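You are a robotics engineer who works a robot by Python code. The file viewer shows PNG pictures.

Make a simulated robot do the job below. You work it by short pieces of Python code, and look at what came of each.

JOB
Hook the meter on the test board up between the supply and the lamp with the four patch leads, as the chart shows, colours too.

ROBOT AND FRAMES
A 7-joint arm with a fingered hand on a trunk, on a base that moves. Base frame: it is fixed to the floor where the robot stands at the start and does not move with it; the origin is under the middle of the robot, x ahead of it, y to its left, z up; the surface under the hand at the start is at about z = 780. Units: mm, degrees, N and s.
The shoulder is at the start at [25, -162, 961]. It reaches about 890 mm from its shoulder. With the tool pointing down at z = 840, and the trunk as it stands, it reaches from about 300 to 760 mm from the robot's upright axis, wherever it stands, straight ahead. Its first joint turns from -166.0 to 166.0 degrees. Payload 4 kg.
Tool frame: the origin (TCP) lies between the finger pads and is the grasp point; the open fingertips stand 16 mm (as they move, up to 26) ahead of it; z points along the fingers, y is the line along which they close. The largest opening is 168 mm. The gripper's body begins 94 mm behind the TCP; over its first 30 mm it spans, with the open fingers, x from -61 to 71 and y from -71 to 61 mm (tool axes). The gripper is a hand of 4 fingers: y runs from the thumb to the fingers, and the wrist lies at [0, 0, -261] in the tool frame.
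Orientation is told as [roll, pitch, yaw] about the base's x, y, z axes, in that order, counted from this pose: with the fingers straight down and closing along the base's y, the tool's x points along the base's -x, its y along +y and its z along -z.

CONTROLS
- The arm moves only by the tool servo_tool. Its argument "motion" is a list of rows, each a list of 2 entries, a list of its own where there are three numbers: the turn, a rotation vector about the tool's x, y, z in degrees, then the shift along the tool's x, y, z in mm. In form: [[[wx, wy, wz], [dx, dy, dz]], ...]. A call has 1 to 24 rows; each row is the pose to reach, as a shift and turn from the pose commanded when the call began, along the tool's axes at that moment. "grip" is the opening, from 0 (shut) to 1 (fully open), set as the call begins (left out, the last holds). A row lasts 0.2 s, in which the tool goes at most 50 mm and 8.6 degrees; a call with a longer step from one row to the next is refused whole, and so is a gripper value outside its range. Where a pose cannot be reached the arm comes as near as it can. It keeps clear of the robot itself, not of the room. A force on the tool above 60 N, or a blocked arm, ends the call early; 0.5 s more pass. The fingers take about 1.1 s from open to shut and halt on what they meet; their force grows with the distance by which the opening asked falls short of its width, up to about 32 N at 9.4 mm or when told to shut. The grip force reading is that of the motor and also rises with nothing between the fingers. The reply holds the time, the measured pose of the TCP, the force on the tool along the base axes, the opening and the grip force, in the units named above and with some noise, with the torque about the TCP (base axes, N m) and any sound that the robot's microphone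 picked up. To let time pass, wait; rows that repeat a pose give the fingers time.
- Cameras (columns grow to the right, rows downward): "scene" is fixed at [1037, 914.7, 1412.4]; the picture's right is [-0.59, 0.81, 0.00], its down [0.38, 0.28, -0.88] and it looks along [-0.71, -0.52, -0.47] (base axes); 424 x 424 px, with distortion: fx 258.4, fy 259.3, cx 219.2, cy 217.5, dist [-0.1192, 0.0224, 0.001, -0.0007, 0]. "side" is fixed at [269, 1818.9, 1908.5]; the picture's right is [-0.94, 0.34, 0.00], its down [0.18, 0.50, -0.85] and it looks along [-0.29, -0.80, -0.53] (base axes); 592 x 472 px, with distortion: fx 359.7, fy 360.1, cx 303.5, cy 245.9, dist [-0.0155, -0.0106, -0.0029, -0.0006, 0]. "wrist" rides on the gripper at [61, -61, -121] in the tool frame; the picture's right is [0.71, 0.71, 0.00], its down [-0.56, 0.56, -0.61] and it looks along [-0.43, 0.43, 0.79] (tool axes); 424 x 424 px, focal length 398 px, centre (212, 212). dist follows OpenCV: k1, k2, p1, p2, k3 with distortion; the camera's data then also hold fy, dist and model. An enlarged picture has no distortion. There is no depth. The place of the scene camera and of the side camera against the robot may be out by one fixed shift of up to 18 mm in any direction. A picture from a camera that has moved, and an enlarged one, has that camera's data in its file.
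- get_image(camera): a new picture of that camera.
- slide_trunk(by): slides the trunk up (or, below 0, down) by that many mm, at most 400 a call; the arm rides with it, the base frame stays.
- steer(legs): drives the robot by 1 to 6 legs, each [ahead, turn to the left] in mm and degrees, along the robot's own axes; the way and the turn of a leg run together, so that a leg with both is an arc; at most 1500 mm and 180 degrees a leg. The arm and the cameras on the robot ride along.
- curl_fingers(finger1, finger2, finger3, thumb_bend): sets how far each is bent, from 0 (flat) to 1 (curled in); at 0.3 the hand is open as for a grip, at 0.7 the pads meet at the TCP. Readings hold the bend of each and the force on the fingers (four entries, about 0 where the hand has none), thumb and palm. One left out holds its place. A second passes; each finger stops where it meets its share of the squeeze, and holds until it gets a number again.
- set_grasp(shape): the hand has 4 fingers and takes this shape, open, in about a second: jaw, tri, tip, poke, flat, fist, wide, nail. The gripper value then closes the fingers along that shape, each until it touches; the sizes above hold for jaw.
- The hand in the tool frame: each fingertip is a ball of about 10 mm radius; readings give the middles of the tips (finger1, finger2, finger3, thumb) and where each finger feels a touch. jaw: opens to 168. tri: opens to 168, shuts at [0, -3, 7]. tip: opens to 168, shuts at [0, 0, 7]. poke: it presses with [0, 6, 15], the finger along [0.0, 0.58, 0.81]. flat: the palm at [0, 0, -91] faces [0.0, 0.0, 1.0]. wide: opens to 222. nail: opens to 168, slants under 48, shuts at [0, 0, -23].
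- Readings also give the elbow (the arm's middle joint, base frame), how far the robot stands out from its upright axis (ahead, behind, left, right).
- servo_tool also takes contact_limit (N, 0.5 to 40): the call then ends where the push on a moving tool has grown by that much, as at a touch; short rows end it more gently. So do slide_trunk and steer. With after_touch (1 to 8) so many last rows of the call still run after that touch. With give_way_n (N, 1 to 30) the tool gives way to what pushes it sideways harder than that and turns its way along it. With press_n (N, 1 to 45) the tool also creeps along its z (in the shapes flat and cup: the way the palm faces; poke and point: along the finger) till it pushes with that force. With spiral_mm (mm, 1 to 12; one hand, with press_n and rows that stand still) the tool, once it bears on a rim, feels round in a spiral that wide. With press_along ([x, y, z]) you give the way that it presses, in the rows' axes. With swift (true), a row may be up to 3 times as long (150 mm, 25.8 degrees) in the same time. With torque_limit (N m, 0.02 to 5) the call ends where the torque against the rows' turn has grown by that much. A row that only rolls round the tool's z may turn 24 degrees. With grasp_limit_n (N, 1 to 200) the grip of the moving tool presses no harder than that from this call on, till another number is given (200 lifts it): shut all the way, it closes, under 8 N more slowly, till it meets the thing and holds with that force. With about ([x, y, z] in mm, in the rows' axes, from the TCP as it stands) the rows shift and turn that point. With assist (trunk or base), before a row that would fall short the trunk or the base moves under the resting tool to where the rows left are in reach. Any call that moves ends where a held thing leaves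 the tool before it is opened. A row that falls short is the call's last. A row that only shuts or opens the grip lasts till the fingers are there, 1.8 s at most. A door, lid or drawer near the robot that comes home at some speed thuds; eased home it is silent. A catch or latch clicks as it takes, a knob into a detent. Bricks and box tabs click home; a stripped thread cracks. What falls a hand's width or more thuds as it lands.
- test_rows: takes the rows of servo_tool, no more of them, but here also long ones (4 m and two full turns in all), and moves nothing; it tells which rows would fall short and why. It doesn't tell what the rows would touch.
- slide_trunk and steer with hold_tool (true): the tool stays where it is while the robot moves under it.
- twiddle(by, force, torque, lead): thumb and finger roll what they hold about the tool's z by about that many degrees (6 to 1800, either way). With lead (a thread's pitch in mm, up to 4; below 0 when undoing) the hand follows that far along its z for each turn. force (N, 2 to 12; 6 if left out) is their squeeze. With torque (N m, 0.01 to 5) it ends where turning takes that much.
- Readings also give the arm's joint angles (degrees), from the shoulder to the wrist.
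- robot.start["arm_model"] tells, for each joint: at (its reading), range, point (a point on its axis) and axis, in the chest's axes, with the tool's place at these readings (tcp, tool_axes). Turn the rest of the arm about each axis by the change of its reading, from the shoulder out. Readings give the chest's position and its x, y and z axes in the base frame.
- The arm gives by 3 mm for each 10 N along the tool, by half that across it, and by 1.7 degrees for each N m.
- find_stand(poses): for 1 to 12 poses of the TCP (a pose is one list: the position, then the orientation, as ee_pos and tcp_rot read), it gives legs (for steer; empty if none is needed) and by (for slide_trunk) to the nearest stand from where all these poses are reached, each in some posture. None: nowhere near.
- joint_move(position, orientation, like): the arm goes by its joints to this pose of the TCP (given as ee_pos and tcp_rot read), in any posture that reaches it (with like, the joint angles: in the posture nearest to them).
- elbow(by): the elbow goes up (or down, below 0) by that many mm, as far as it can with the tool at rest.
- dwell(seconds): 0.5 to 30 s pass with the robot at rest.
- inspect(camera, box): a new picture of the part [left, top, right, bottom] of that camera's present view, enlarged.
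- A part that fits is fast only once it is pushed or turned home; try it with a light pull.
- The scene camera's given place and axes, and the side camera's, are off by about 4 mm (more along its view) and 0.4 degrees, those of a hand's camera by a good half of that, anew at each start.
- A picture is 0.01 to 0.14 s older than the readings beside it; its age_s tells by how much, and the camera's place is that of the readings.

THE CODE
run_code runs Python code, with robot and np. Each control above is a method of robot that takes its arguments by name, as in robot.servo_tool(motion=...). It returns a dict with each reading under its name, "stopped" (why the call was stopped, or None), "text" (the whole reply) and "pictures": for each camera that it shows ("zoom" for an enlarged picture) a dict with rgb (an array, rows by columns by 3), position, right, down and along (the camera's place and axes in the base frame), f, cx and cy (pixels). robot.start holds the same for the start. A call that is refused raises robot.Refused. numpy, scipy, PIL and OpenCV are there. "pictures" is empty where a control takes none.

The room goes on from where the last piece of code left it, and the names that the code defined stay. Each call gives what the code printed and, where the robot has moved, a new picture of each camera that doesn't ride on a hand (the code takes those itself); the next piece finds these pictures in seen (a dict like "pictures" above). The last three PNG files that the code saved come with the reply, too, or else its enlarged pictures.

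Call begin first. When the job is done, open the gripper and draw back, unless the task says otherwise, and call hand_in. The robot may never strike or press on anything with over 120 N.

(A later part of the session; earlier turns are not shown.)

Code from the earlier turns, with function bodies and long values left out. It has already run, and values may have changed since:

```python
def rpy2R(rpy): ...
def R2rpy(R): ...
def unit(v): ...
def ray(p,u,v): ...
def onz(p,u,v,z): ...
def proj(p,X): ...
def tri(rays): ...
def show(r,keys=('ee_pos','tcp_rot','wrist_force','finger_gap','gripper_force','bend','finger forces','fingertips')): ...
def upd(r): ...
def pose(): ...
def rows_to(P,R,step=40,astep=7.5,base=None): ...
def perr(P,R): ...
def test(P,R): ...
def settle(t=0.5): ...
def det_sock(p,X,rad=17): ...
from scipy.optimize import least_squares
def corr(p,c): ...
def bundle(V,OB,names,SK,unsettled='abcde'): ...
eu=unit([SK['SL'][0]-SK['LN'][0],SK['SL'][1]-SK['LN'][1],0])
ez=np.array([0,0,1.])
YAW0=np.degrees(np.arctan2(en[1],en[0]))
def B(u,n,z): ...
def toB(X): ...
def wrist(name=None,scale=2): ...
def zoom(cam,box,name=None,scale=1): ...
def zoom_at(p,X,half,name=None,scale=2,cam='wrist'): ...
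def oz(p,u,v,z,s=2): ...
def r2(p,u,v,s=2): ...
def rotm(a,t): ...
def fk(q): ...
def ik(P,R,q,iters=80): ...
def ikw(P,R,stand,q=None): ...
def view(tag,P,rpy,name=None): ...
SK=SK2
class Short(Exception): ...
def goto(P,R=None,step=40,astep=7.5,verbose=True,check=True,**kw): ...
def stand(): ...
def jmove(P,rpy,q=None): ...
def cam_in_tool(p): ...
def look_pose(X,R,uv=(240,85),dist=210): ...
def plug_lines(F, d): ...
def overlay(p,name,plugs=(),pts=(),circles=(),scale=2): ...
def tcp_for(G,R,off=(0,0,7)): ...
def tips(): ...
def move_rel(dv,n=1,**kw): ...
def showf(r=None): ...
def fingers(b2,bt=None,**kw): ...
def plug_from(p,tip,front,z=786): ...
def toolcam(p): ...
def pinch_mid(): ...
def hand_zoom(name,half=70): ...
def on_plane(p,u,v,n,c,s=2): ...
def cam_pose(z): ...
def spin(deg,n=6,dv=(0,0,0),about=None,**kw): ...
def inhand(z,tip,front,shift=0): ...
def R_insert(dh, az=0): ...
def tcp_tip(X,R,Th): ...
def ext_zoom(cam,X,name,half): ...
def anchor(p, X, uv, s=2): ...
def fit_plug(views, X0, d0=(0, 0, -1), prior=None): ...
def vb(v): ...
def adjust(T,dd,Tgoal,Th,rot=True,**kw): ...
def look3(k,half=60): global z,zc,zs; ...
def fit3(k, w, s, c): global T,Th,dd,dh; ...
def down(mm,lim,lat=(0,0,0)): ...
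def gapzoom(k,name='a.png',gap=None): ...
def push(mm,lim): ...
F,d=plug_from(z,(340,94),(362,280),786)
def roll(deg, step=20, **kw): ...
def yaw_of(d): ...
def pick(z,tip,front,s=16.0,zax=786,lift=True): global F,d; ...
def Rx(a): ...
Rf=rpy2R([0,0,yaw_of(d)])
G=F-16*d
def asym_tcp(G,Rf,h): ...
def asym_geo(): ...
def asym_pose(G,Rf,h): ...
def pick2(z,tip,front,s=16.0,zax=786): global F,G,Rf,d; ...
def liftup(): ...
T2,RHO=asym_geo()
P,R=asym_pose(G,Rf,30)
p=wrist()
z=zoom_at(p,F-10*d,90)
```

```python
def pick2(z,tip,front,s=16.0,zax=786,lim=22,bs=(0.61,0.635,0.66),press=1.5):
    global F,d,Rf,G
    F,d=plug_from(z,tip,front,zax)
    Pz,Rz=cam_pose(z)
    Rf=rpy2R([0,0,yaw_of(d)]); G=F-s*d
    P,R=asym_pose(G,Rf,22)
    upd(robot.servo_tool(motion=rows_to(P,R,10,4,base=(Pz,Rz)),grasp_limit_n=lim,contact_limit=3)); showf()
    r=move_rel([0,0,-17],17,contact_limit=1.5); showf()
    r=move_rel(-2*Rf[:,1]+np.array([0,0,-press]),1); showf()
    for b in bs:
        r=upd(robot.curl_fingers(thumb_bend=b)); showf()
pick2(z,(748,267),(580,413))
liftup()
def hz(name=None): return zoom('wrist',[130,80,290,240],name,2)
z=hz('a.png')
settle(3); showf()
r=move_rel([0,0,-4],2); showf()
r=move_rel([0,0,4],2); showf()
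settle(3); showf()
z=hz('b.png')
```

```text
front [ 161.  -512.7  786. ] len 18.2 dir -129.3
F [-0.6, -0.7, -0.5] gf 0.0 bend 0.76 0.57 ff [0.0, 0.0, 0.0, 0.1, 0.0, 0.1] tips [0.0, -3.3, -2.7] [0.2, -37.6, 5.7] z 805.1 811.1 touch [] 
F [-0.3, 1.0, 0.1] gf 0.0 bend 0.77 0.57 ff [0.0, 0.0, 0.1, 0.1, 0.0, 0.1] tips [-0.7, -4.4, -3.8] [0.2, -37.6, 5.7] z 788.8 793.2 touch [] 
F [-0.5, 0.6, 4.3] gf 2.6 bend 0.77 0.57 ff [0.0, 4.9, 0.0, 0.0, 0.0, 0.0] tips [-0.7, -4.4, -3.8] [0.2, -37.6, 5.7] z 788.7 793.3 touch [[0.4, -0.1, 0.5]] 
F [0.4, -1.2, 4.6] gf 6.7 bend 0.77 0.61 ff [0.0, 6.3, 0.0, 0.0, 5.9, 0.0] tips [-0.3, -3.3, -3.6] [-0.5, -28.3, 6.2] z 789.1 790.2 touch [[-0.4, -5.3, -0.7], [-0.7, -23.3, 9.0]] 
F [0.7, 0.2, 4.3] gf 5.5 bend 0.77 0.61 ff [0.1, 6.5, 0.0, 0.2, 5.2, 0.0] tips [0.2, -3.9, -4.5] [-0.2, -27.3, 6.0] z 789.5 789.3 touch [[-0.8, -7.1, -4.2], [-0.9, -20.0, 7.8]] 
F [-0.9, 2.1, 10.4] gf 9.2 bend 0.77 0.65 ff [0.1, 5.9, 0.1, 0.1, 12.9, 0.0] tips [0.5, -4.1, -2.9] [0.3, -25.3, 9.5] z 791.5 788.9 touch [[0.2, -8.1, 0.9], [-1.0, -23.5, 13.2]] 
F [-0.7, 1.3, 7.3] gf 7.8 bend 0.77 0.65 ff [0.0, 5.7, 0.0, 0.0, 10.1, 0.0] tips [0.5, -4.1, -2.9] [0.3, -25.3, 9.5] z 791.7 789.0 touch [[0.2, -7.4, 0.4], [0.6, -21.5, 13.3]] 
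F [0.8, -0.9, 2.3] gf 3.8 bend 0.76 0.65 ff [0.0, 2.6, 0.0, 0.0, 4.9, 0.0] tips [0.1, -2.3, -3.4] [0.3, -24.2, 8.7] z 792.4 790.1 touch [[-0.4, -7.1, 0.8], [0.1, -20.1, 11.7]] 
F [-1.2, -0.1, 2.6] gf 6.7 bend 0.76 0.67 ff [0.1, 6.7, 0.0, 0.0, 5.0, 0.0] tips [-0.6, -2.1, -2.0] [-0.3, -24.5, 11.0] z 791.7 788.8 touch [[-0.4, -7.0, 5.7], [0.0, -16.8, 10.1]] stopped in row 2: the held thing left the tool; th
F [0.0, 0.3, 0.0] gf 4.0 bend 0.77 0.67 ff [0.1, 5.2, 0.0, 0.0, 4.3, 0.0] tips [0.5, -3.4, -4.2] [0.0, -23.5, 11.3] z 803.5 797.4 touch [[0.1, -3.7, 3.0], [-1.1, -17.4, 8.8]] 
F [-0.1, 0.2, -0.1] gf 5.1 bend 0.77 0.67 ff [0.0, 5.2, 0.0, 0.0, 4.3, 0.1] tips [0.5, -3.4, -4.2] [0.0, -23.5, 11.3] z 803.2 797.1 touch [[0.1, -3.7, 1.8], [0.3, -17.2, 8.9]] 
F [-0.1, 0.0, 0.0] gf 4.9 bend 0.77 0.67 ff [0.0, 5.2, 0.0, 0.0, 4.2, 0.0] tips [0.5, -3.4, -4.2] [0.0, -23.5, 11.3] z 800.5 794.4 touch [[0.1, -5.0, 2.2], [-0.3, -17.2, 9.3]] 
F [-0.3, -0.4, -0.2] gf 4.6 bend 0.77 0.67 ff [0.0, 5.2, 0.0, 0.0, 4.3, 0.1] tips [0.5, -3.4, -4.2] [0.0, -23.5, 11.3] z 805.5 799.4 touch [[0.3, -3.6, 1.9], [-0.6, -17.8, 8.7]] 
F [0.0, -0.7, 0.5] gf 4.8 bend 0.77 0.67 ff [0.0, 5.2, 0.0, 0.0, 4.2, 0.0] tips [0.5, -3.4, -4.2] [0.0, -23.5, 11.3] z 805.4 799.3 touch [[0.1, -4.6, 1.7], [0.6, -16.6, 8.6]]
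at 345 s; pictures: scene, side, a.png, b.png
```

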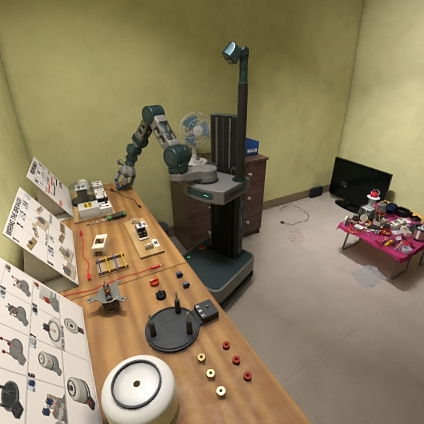

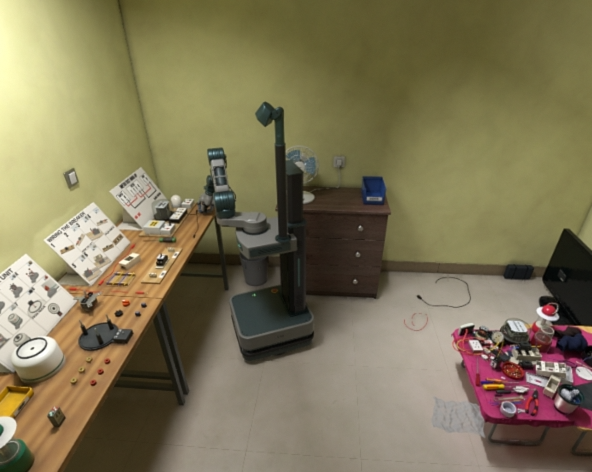

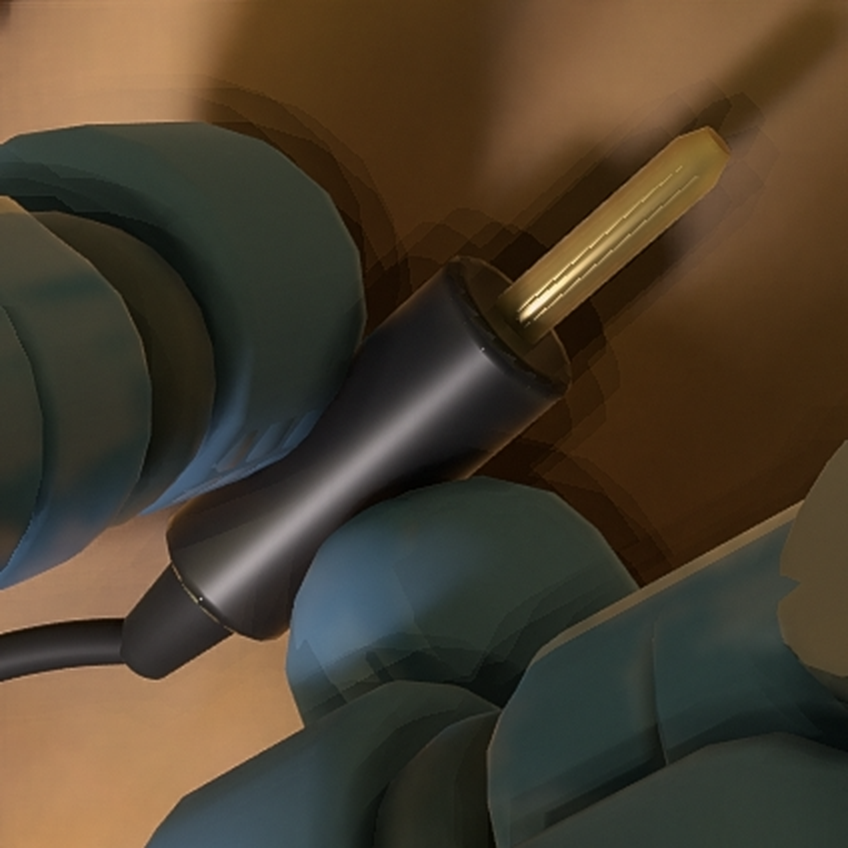

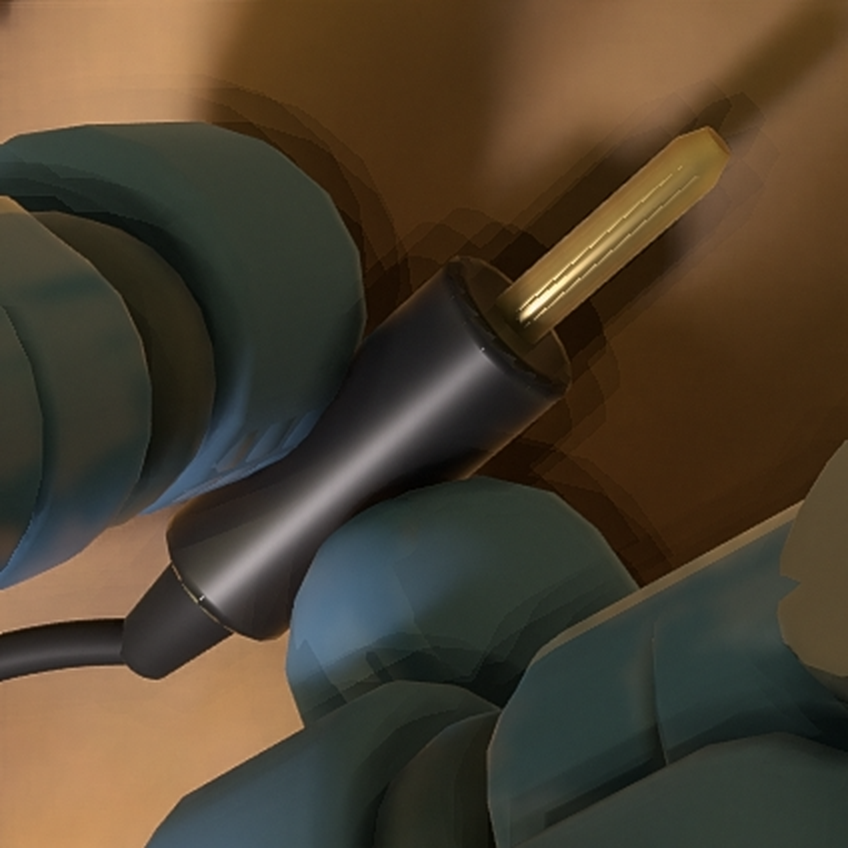

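```python
def mid_world(): t=tips(); return (t[1]+t[3])/2
def goto_mid(X,R=None,**kw):
    if R is None: R=pose()[1]
    return goto(np.array(X)-R@pinch_mid(),R,**kw)
print(toB(mid_world()))
goto_mid(B(-120,-150,825),step=12); showf()
goto_mid(B(-40,-205,825),step=12); showf()
goto_mid(B(45,-228,815),step=12); showf()
zoom('side',[160,190,240,260],'a.png',2)
zoom('scene',[90,160,170,240],'b.png',2)
```

```text
[-143.  -122.7  802.4]
goto [ 142.9 -458.6  822.8] err [-2.  -2.1 -0.4] 0.3 F [-0.1, -0.7, 0.0] q [23.1, 71.9, 23.3, 122.5, -20.8, 19.2, 133.7] 
F [-0.1, -0.7, 0.0] gf 4.6 bend 0.77 0.67 ff [0.0, 5.2, 0.0, 0.0, 4.3, 0.1] tips [0.5, -3.4, -4.2] [0.0, -23.5, 11.3] z 828.4 822.3 touch [[0.4, -3.7, 1.6], [-0.2, -17.4, 8.8]] 
goto [ 124.7 -363.2  822.8] err [1.8 2.4 3.2] 0.3 F [-0.4, 0.0, -0.5] q [18.7, 84.5, 11.2, 141.8, -22.2, 15.1, 124.1] 
F [-0.4, 0.0, -0.5] gf 4.5 bend 0.77 0.67 ff [0.1, 5.1, 0.0, 0.0, 4.2, 0.0] tips [0.5, -3.4, -4.2] [0.0, -23.5, 11.3] z 824.8 818.8 touch [[0.1, -3.6, 1.8], [-0.2, -17.2, 8.6]] 
goto [ 137.8 -276.2  812.8] err [ 0.2 -2.2 -1.5] 0.0 F [0.0, 0.6, -0.4] q [-4.3, 106.8, 8.0, 147.9, -21.8, 12.1, 123.5] 
F [0.0, 0.6, -0.4] gf 4.7 bend 0.77 0.67 ff [0.0, 5.1, 0.1, 0.0, 4.3, 0.0] tips [0.5, -3.4, -4.2] [0.0, -23.5, 11.3] z 819.5 813.5 touch [[0.1, -4.1, 1.9], [-0.5, -18.0, 9.6]]
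at 350 s; pictures: scene, side, a.png, b.png
```

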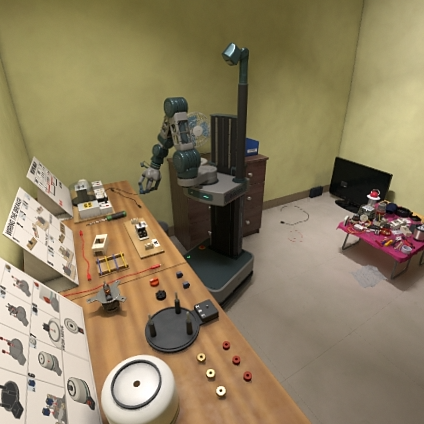

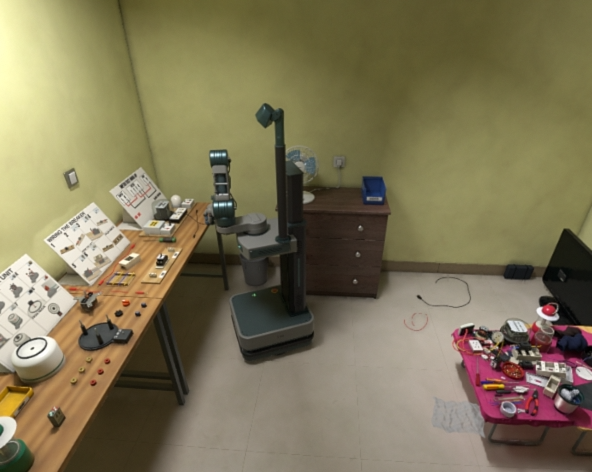

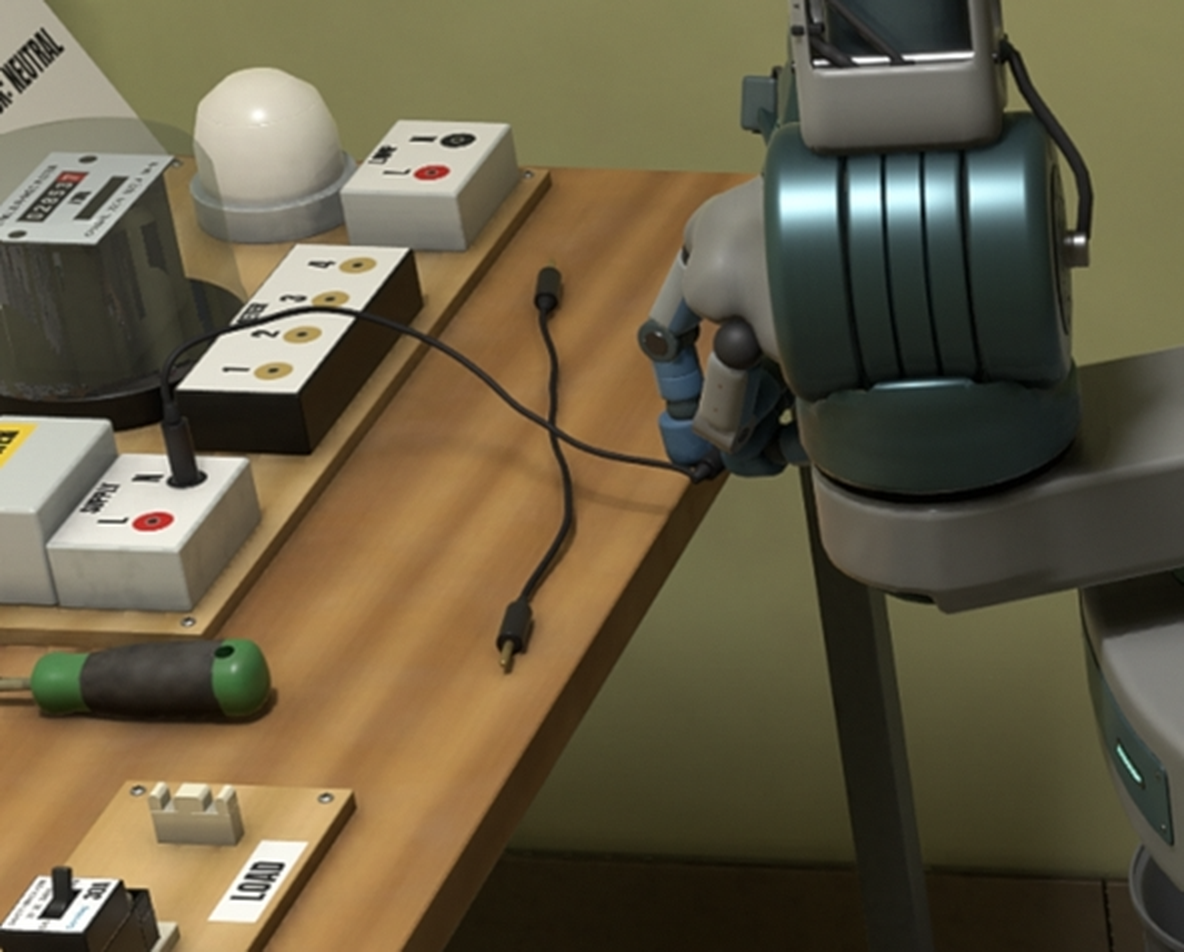

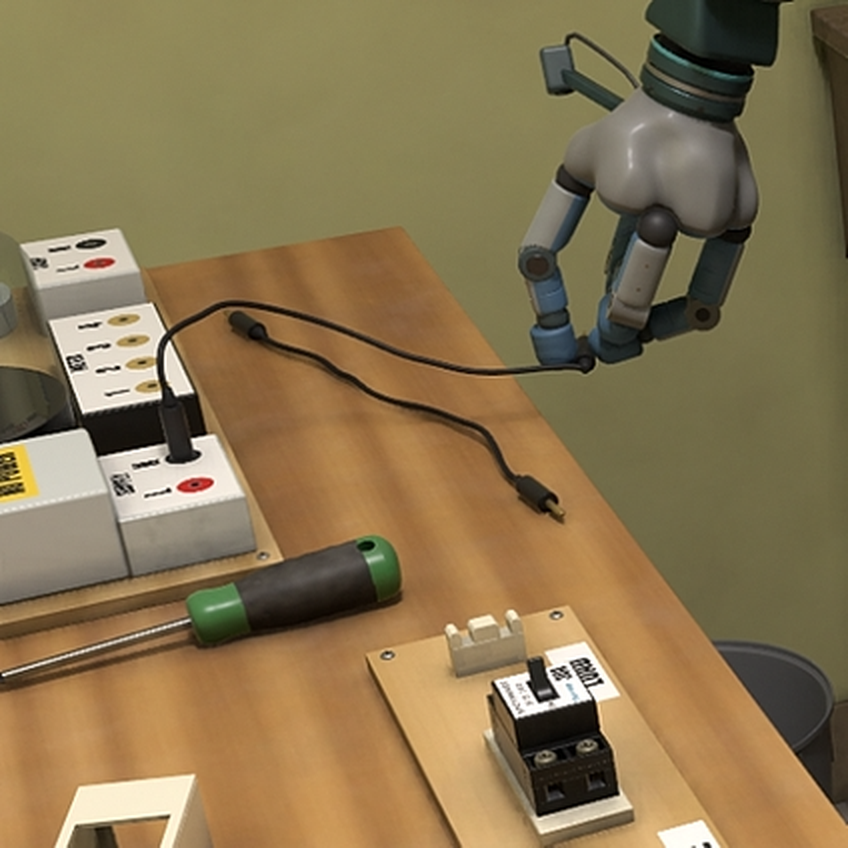

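```python
goto_mid(B(50,-240,790),step=8); showf()
r=upd(robot.curl_fingers(thumb_bend=0.56)); showf()
fingers(0.68,0.56)
r=move_rel(np.array([0,0,50])-25*eu,5); showf(); settle(2)
zoom('side',[160,190,240,260],'a.png',2)
zoom('scene',[90,160,170,240],'b.png',2)
```

```text
goto [ 128.8 -266.8  787.8] err [-1.2 -0.3 -0. ] 0.1 F [0.6, 0.1, -0.7] q [-14.1, 116.2, 18.2, 142.9, -21.3, 7.2, 121.9] 
F [0.6, 0.1, -0.7] gf 4.6 bend 0.77 0.67 ff [0.0, 5.0, 0.1, 0.0, 4.2, 0.0] tips [0.5, -3.4, -4.2] [0.0, -23.5, 11.3] z 793.0 786.9 touch [[0.0, -4.3, 2.2], [-0.2, -17.7, 9.3]] 
F [0.1, 0.2, 0.0] gf 0.0 bend 0.76 0.56 ff [0.1, 0.1, 0.1, 0.1, 0.0, 0.0] tips [0.3, -3.1, -3.1] [-0.4, -40.1, 7.6] z 792.5 797.6 touch [] 
F [0.1, -0.2, 0.1] gf 0.1 bend 0.68 0.56 ff [0.0, 0.0, 0.0, 0.0, 0.0, 0.0] tips [-0.1, 13.4, 7.2] [0.2, -38.9, 7.5] z 776.4 797.2 touch [] 
F [0.1, 0.1, -0.8] gf 0.1 bend 0.68 0.56 ff [0.1, 0.0, 0.0, 0.0, 0.0, 0.1] tips [-0.3, 14.4, 6.6] [0.2, -38.9, 7.5] z 827.9 848.5 touch []
at 357 s; pictures: scene, side, a.png, b.png
```

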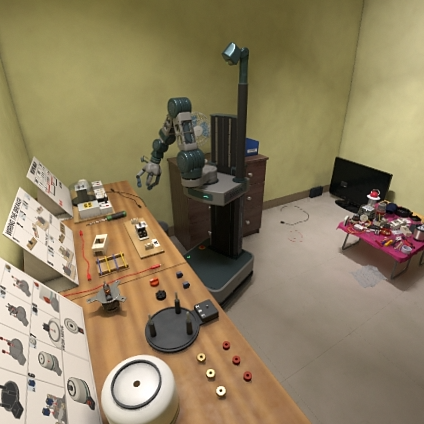

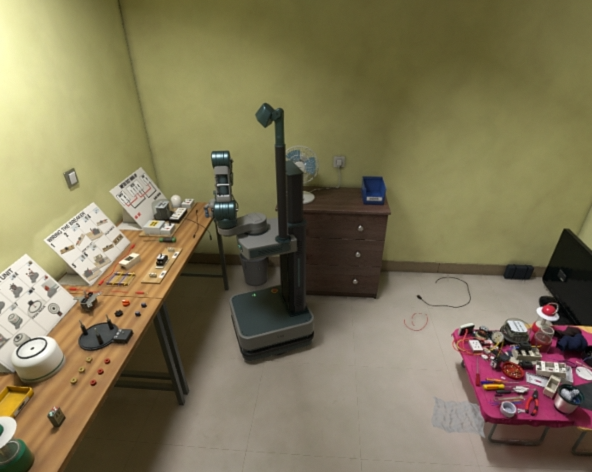

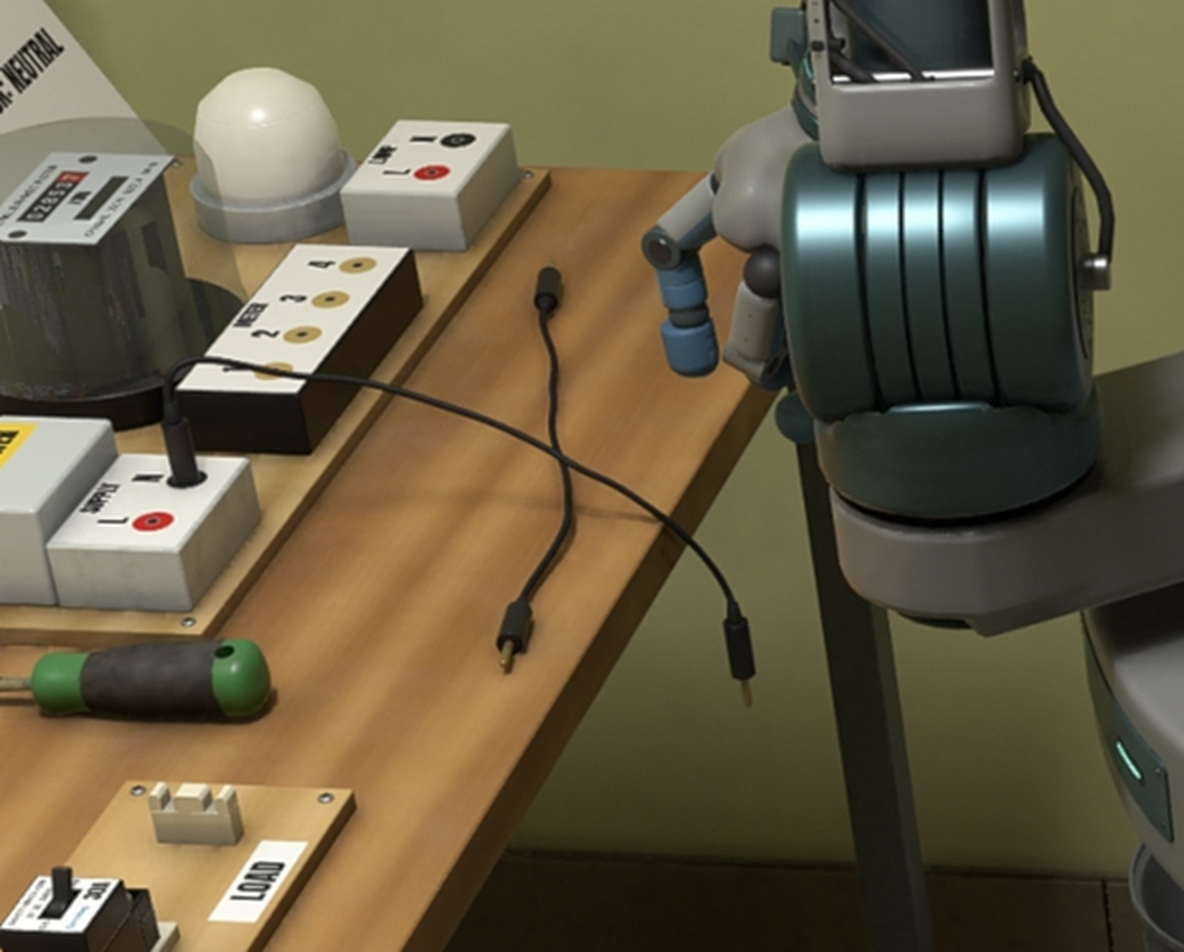

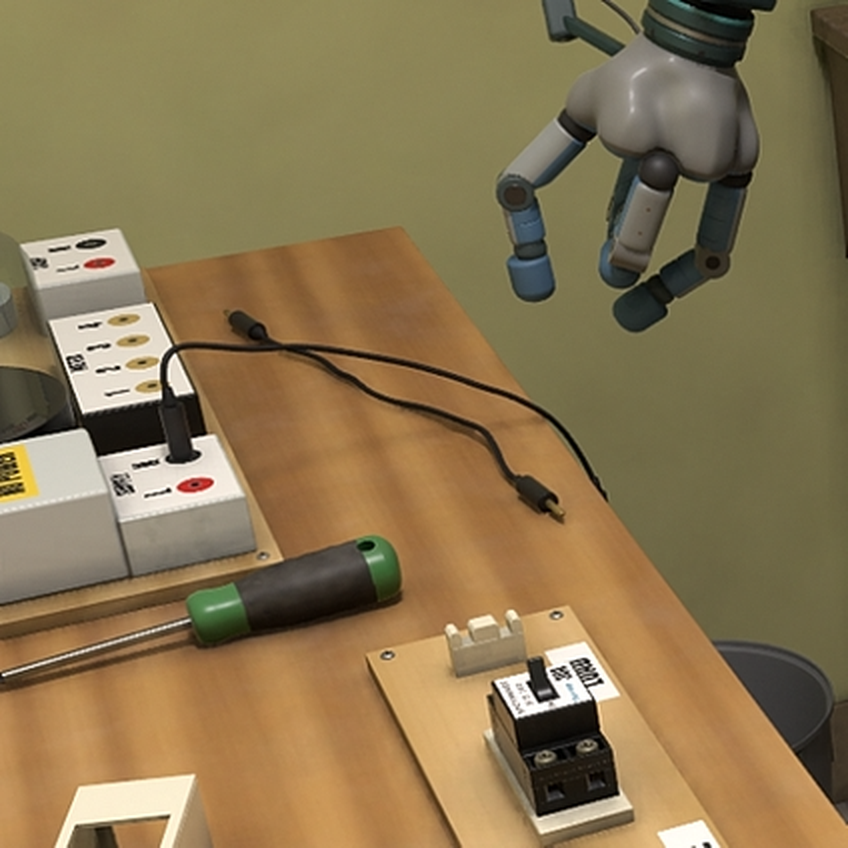

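```python
zs=zoom('side',[160,190,240,260]); zc=zoom('scene',[90,160,170,240])
cs=anchor(zs,SK['SL'],(153,521)); cc=anchor(zc,SK['SL'],(194,485))
Xb,e=tri([r2(cs,733,603),r2(cc,598,487)]); print(toB(Xb),e)
Xh=Xb-[0,0,25]
for az in (-60,-30,0,30,60):
    rpy=[0,-45,YAW0+az]; P=tcp_for(Xh,rpy2R(rpy))
    t=robot.find_stand(poses=[list(map(float,P))+rpy]); print(az,t['text'].replace('\n',' '))
    for sd in [stand(),(-150,0,0,940),(*B(186,-760,0)[:2],YAW0,1000),(*B(186,-760,0)[:2],YAW0,940)]:
        q,e,m=ikw(P,rpy2R(rpy),sd,q=[100,-60,30,120,0,0,-90]); print('    ',np.array(sd),q,round(e,1),round(m))
print(toB([*stand()[:2],0]))
```

```text
[  51.9 -225.8  730.4] [2.325677362498021, 2.325677362497647]
-60 legs: [[-75.0, 0.0]] by: 0.0
     [-149.    -0.3    0.1 1041.6] [  80.9 -114.5   54.5  139.8   39.4    8.    29.7] 0.0 7
     [-150    0    0  940] [  92.1 -122.7   29.2  142.2   44.5   23.2   11.5] 0.0 5
     [-282.1   58.   -23.7 1000. ] [ 44.1 -83.6  47.7 123.7  45.7  12.8   0.5] 0.0 23
     [-282.1   58.   -23.7  940. ] [ 47.2 -87.2  36.  125.2  47.9  20.1  -6.8] 0.0 22
-30 legs: [[0.0, -90.0], [-75.0, 0.0], [0.0, 90.0]] by: 0.0
     [-149.    -0.3    0.1 1041.6] [ 107.2 -135.    58.4  144.8   48.9  -21.7   11.6] 2.6 0
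     [-150    0    0  940] [ 119.1 -135.    26.9  147.    43.1   -9.3  -15.5] 26.6 0
     [-282.1   58.   -23.7 1000. ] [  65.8 -101.4   45.1  131.7   41.7  -14.6  -20.1] 0.0 15
     [-282.1   58.   -23.7  940. ] [  70.  -104.6   31.7  132.9   40.    -6.   -28.9] 0.0 14
0 legs: [] by: 0.0
     [-149.    -0.3    0.1 1041.6] [ 128.2 -106.1   50.5  144.5    2.3  -60.   -86.8] 0.0 3
     [-150    0    0  940] [ 140.5 -113.1   22.2  147.    -3.2  -34.2  -94.4] 1.8 0
     [-282.1   58.   -23.7 1000. ] [ 85.4 -94.1  41.3 131.2   7.6 -36.9 -79.2] 0.0 16
     [-282.1   58.   -23.7  940. ] [ 89.2 -97.3  28.5 132.4   6.3 -25.6 -81.5] 0.0 15
30 legs: [] by: 0.0
     [-149.    -0.3    0.1 1041.6] [ 140.3  -82.3   55.   127.3  -42.5  -19.6 -162.7] 0.0 20
     [-150    0    0  940] [ 139.2  -82.    30.2  136.7  -39.8   -8.4 -151.8] 0.0 10
     [-282.1   58.   -23.7 1000. ] [  97.9  -80.1   48.7  114.   -32.7  -14.1 -136.8] 0.0 33
     [-282.1   58.   -23.7  940. ] [  97.   -79.3   36.7  118.4  -31.9   -7.6 -132.6] 0.0 29
60 legs: [] by: 0.0
     [-149.    -0.3    0.1 1041.6] [ 142.9  -81.4   61.8  100.6  -47.4   17.7 -172. ] 1.8 21
     [-150    0    0  940] [ 135.5  -73.2   40.8  114.3  -49.5   23.2 -167.2] 0.0 28
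     [-282.1   58.   -23.7 1000. ] [ 110.3  -84.9   68.3   69.9  -51.3   25.3 -145.4] 0.0 33
     [-282.1   58.   -23.7  940. ] [ 107.2  -81.5   57.2   78.   -52.6   27.4 -142.8] 0.0 31
[ 186.1 -614.7    0. ]
at 357 s; pictures: scene, side, 563_zoom.png, 564_zoom.png
```

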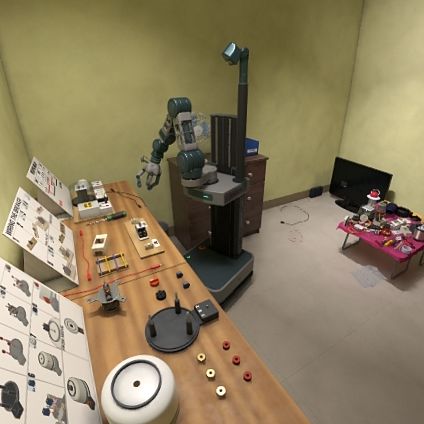

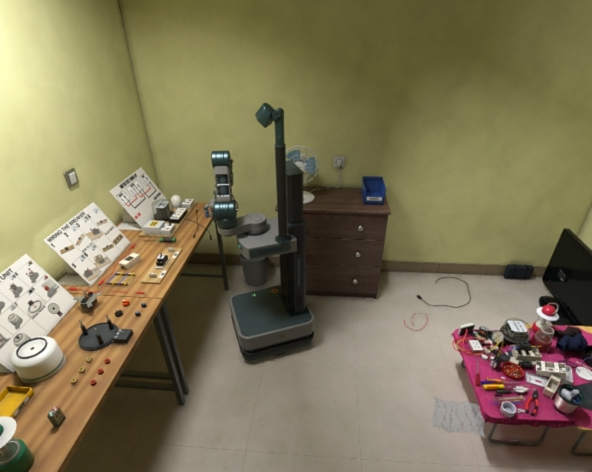

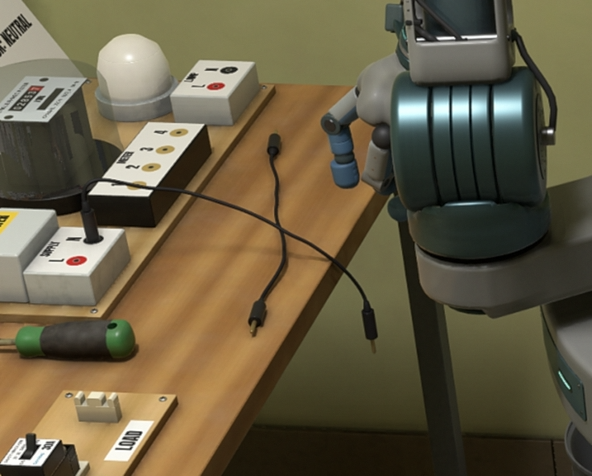

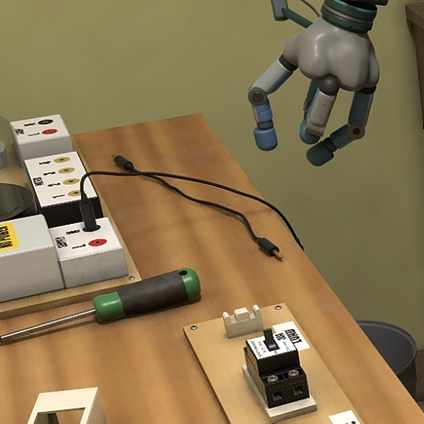

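```python
goto(B(20,-240,950),rpy2R([0,0,50]))
fingers(0.63)
r=upd(robot.steer(legs=[[0,-23.7],[-125,0]])); print(r['robot x, y, heading'],toB([*stand()[:2],0]),toB(pose()[0]),r['stopped'])
jmove(B(40,-290,930),[0,-20,YAW0],q=[85,-85,10,130,5,10,-85])
```

```text
goto [ 127.3 -303.1  950. ] err [-1.1 -1.9  1.6] 0.1 F [-0.5, -0.2, -0.1] q [-9.1, 90.0, 5.0, 110.5, -0.2, 64.5, 139.3] 
F [-0.3, 0.0, -0.4] gf 0.1 bend 0.63 0.62 ff [0.1, 0.0, 0.0, 0.0, 0.1, 0.0] tips [0.3, 23.3, 6.0] [0.0, -25.9, 5.8] z 942.2 942.4 touch [] 
[-267.0, 48.8, -23.4] [ 184.8 -741.9    0. ] [-113.6 -463.6  949. ] None
ik [ 81.6 -85.4  -3.4 127.5   1.8  35.9 -87. ] 0.0 19
jmove (array([ 1.7, -0.9,  0.2]), np.float64(0.3231581760959431)) [76.9, -80.4, -6.2, 130.4, 1.7, 35.7, -87.4] None
at 366 s; pictures: scene, side
```

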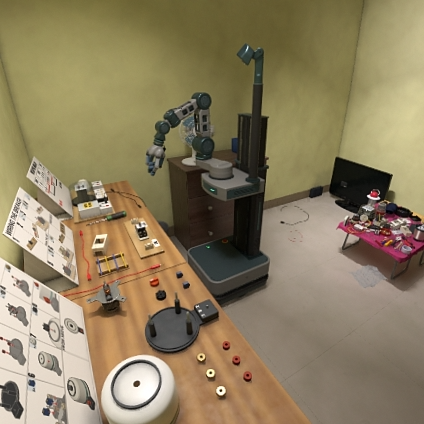

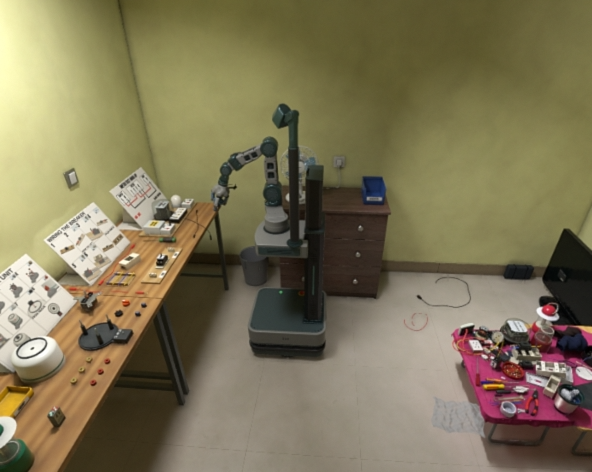

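```python
RH=rpy2R([0,-53,YAW0+15])
Xh=B(58,-228,705)
P=look_pose(Xh,RH,(240,95),215); print(toB(P),ikw(P,RH,stand()))
goto(P+[0,0,100],RH); goto(P,RH); settle(0.7)
p=wrist(); z1=zoom_at(p,Xh,100,'a.png')
R2_=rpy2R([0,-53,YAW0+45]); P=look_pose(Xh,R2_,(240,95),215); print(toB(P))
goto(P,R2_); settle(0.7)
p=wrist(); z2=zoom_at(p,Xh,100,'b.png')
```

```text
[  41.8 -279.2  762.2] (array([ 112.8,  -93.7,   48.1,  129.8,  -35.3,  -40. , -136.3]), np.float64(5.538862376077121e-13), np.float64(17.165632895390985))
goto [ 100.2 -267.3  862.2] err [-0.1 -0.9 -0.4] 0.3 F [0.1, 0.2, -0.6] q [103.3, -86.0, 18.1, 142.7, -27.8, -26.3, -123.4] 
goto [ 100.2 -267.3  762.2] err [-0.7  1.3  0.7] 0.5 F [0.3, 0.3, 0.5] q [106.3, -86.4, 42.4, 135.4, -36.0, -39.0, -137.1] 
[  18.4 -264.3  762.2]
goto [ 104.4 -294.8  762.2] err [ 0.3  0.4 -1.9] 0.4 F [0.3, -0.3, 0.6] q [105.9, -69.6, 52.4, 108.8, -52.3, 4.4, -159.9]
at 371 s; pictures: scene, side, a.png, b.png
```

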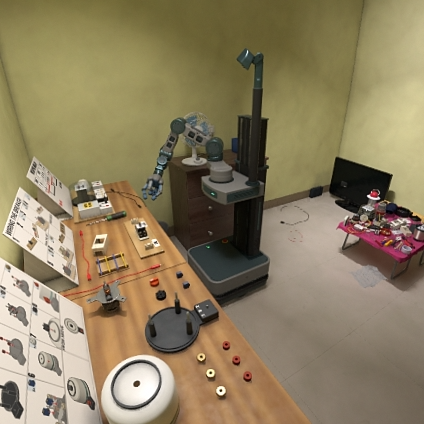

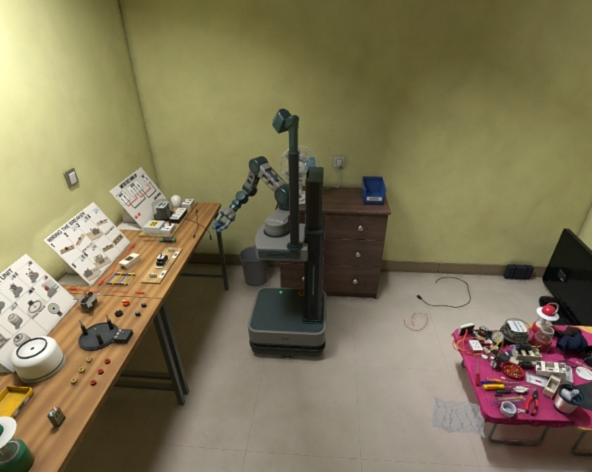

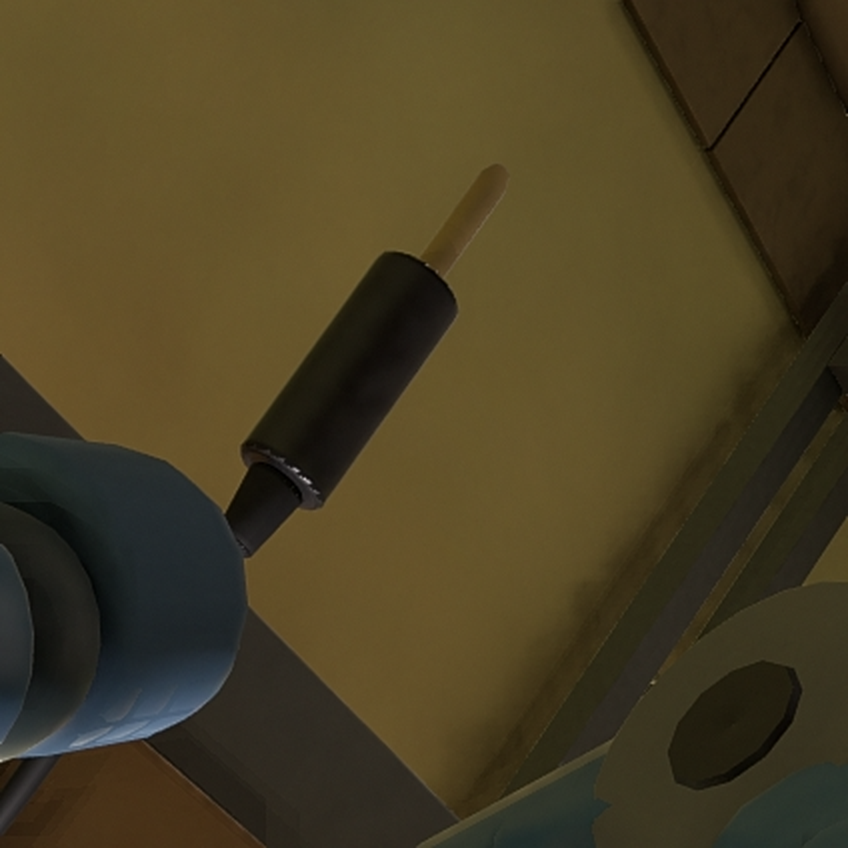

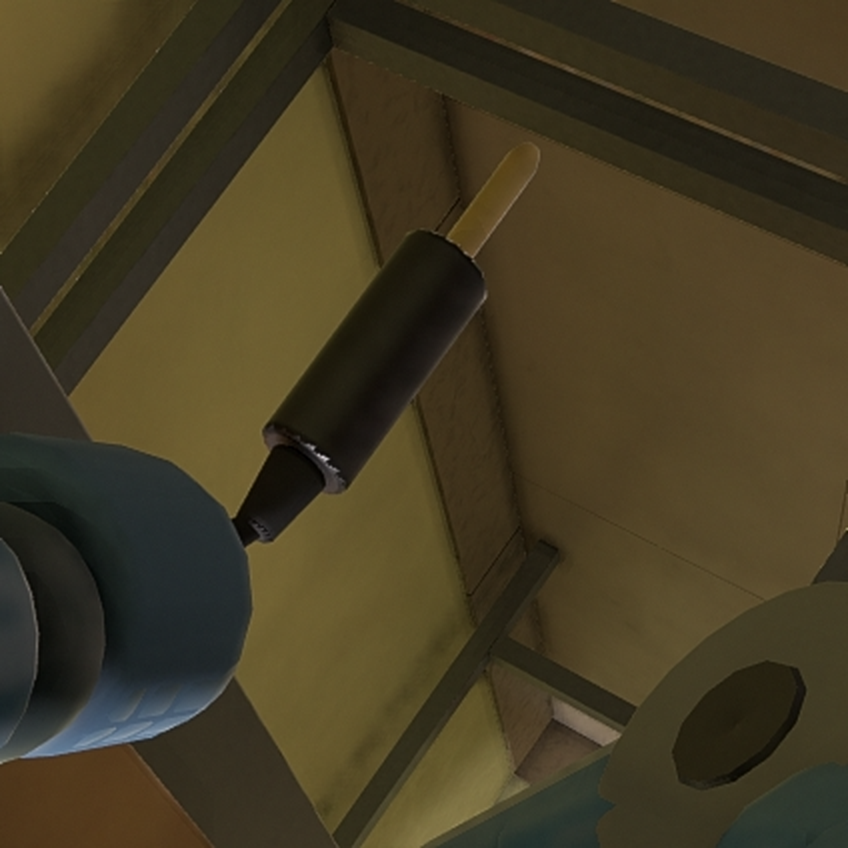

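```python
for a,b in (((499,169),(530,147)),((420,284),(447,264)),((282,479),(305,461))):
    X,e=tri([r2(z1,*a),r2(z2,*b)]); print(toB(X),e)
def fit_vert(z,obs):
    # vertical plug from one view; obs: [(height above the tip, uv)]
    def res(T):
        return np.concatenate([proj(z,T+[0,0,h])-np.array(uv)/2 for h,uv in obs])
    s=least_squares(res,Xh-[0,0,30]); print('tip',toB(s.x),'rms px',np.round(np.sqrt(np.mean(s.fun**2)),2)); return s.x
Ta=fit_vert(z1,[(0,(499,169)),(18.4,(420,284)),(47.6,(282,479))])
Tb=fit_vert(z2,[(0,(530,147)),(18.4,(447,264)),(47.6,(305,461))])
```

```text
[  48.5 -223.1  673.4] [0.040835249989763796, 0.04083524998975174]
[  48.8 -223.3  691.4] [0.01646501483056972, 0.016465014830641406]
[  48.8 -223.5  721.3] [0.09214935336160693, 0.09214935336139121]
tip [  47.8 -224.8  674.3] rms px 0.85
tip [  47.2 -224.1  674.1] rms px 0.74
at 371 s; pictures: none, as the robot has not moved
```

```python
Tp=B(48.7,-223.3,673.4)
fw=unit(RH[:,2]*[1,1,0])
Gh=Tp+[0,0,35]
goto(tcp_for(Gh-45*fw+[0,0,10],RH),RH,20)
goto(tcp_for(Gh-15*fw,RH),RH,10); settle(0.7); showf()
p=wrist(); z=zoom_at(p,Tp+[0,0,25],85); overlay(z,'a.png',[(Tp+[0,0,18],-ez)])
zs=ext_zoom('side',Gh,'b.png',16)
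```

```text
goto [ 104.1 -275.8  722.6] err [-1.9 -0.9  0.8] 0.3 F [-0.9, 0.2, 0.6] q [104.1, -83.7, 52.8, 131.1, -39.1, -44.1, -142.2] 
goto [ 133.8 -280.4  712.6] err [ 0.9  0.7 -0.7] 0.3 F [0.3, -0.1, -0.6] q [98.9, -81.6, 54.4, 127.3, -36.1, -43.9, -137.6] 
F [-0.2, 0.2, -0.3] gf 0.0 bend 0.63 0.62 ff [0.0, 0.0, 0.0, 0.0, 0.0, 0.0] tips [0.3, 23.3, 6.0] [0.0, -25.9, 5.8] z 709.5 710.0 touch []
at 375 s; pictures: scene, side, a.png, b.png
```

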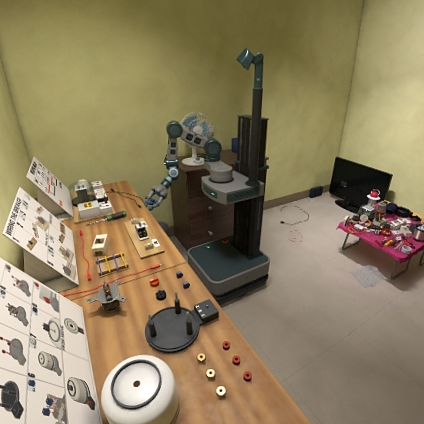

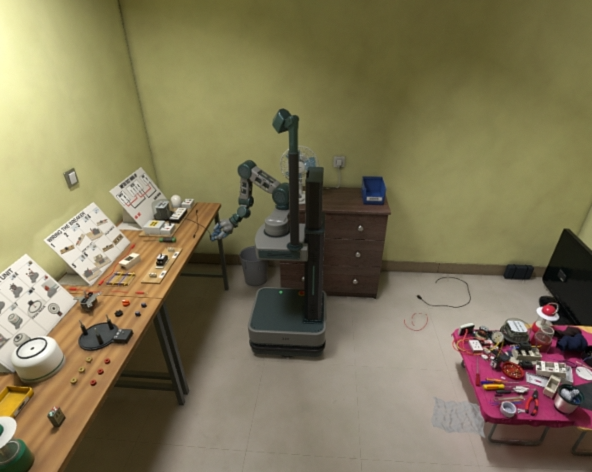

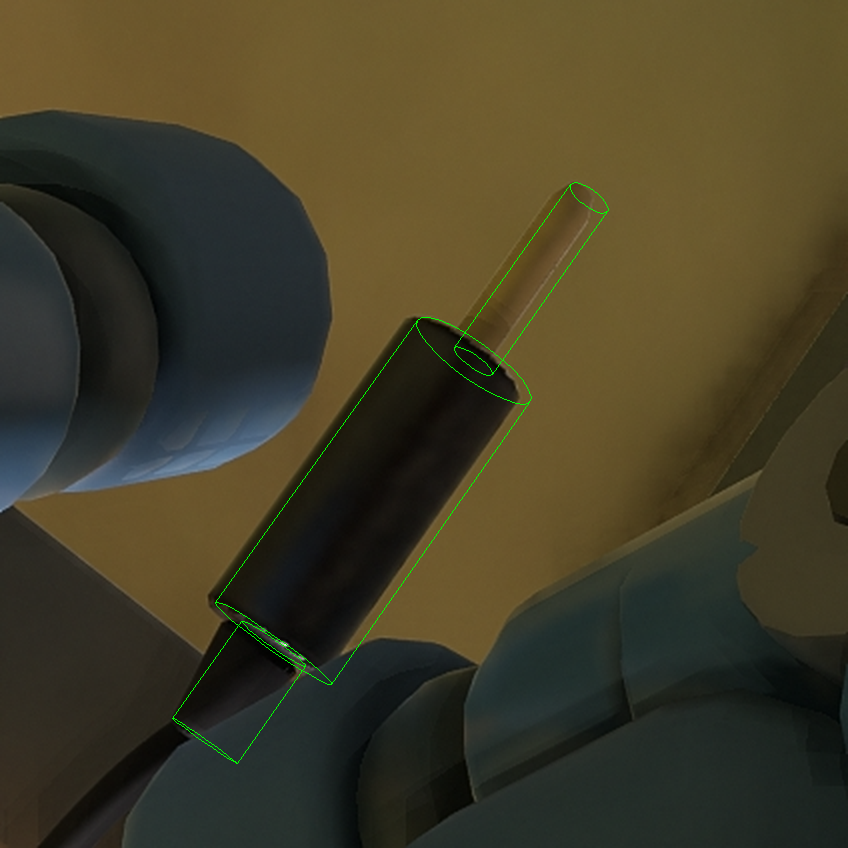

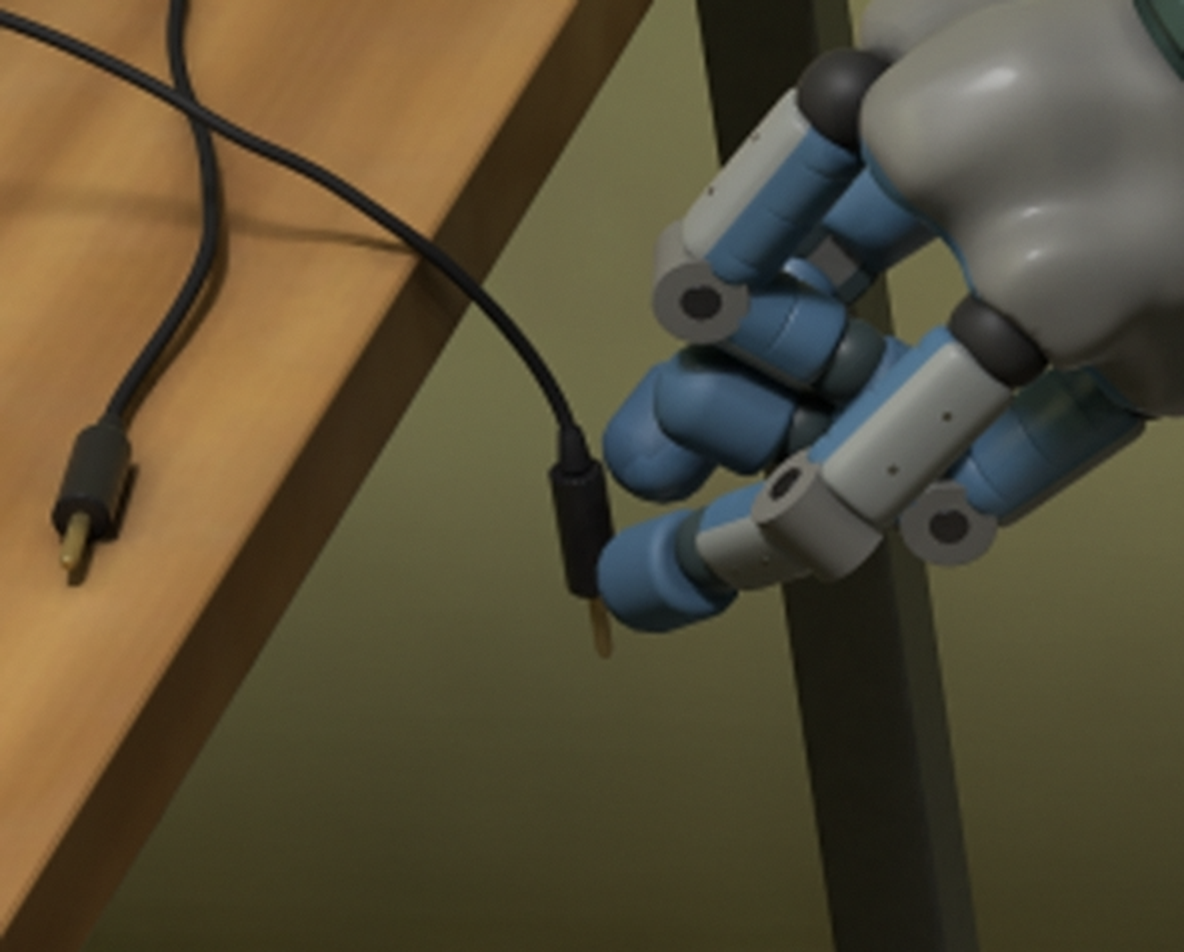

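```python
def grab_hanging(z,tipuv,Tp,s=17.0):
    cw=anchor(z,Tp,tipuv); Pz,Rz=cam_pose(cw)
    P=tcp_for(Tp+[0,0,18+s],Rz,(0,0,7.5))
    upd(robot.servo_tool(motion=rows_to(P,Rz,5,4,base=(Pz,Rz)),grasp_limit_n=22)); settle(0.5); showf()
    fingers(0.665); fingers(0.69); fingers(0.72,0.71); settle(0.5); showf()
grab_hanging(z,(583,193),Tp)
z=hand_zoom('a.png',85)
zs=ext_zoom('side',Gh,'b.png',16)
```

```text
F [0.4, -0.1, 0.1] gf 0.0 bend 0.63 0.62 ff [0.1, 0.1, 0.0, 0.1, 0.0, 0.0] tips [0.3, 23.3, 6.0] [0.0, -25.9, 5.8] z 710.2 710.7 touch [] 
F [0.5, 0.0, -0.2] gf 0.0 bend 0.66 0.66 ff [0.0, 0.0, 0.1, 0.0, 0.1, 0.0] tips [-0.1, 18.3, 5.5] [-0.5, -18.5, 6.4] z 710.8 710.7 touch [] 
F [-0.2, 0.1, -0.9] gf 5.9 bend 0.66 0.69 ff [0.1, 5.9, 0.0, 0.1, 6.1, 0.0] tips [0.2, 16.8, 9.9] [0.4, -10.1, 6.5] z 707.9 709.9 touch [[-1.5, 9.4, 8.4], [1.0, -3.3, 6.5]] 
F [-0.9, -0.8, 0.4] gf 7.6 bend 0.64 0.72 ff [0.1, 7.5, 0.1, 0.0, 7.5, 0.1] tips [0.1, 19.2, 10.5] [0.5, -5.8, 5.2] z 707.6 710.6 touch [[-0.4, 13.2, 9.3], [1.9, 0.8, 5.0]] 
F [-0.2, 0.3, 0.0] gf 7.1 bend 0.64 0.72 ff [0.1, 7.5, 0.0, 0.0, 7.5, 0.0] tips [0.1, 19.2, 10.5] [0.5, -5.8, 5.2] z 707.6 710.6 touch [[-0.5, 13.3, 9.1], [1.1, 1.3, 6.0]]
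at 380 s; pictures: scene, side, a.png, b.png
```

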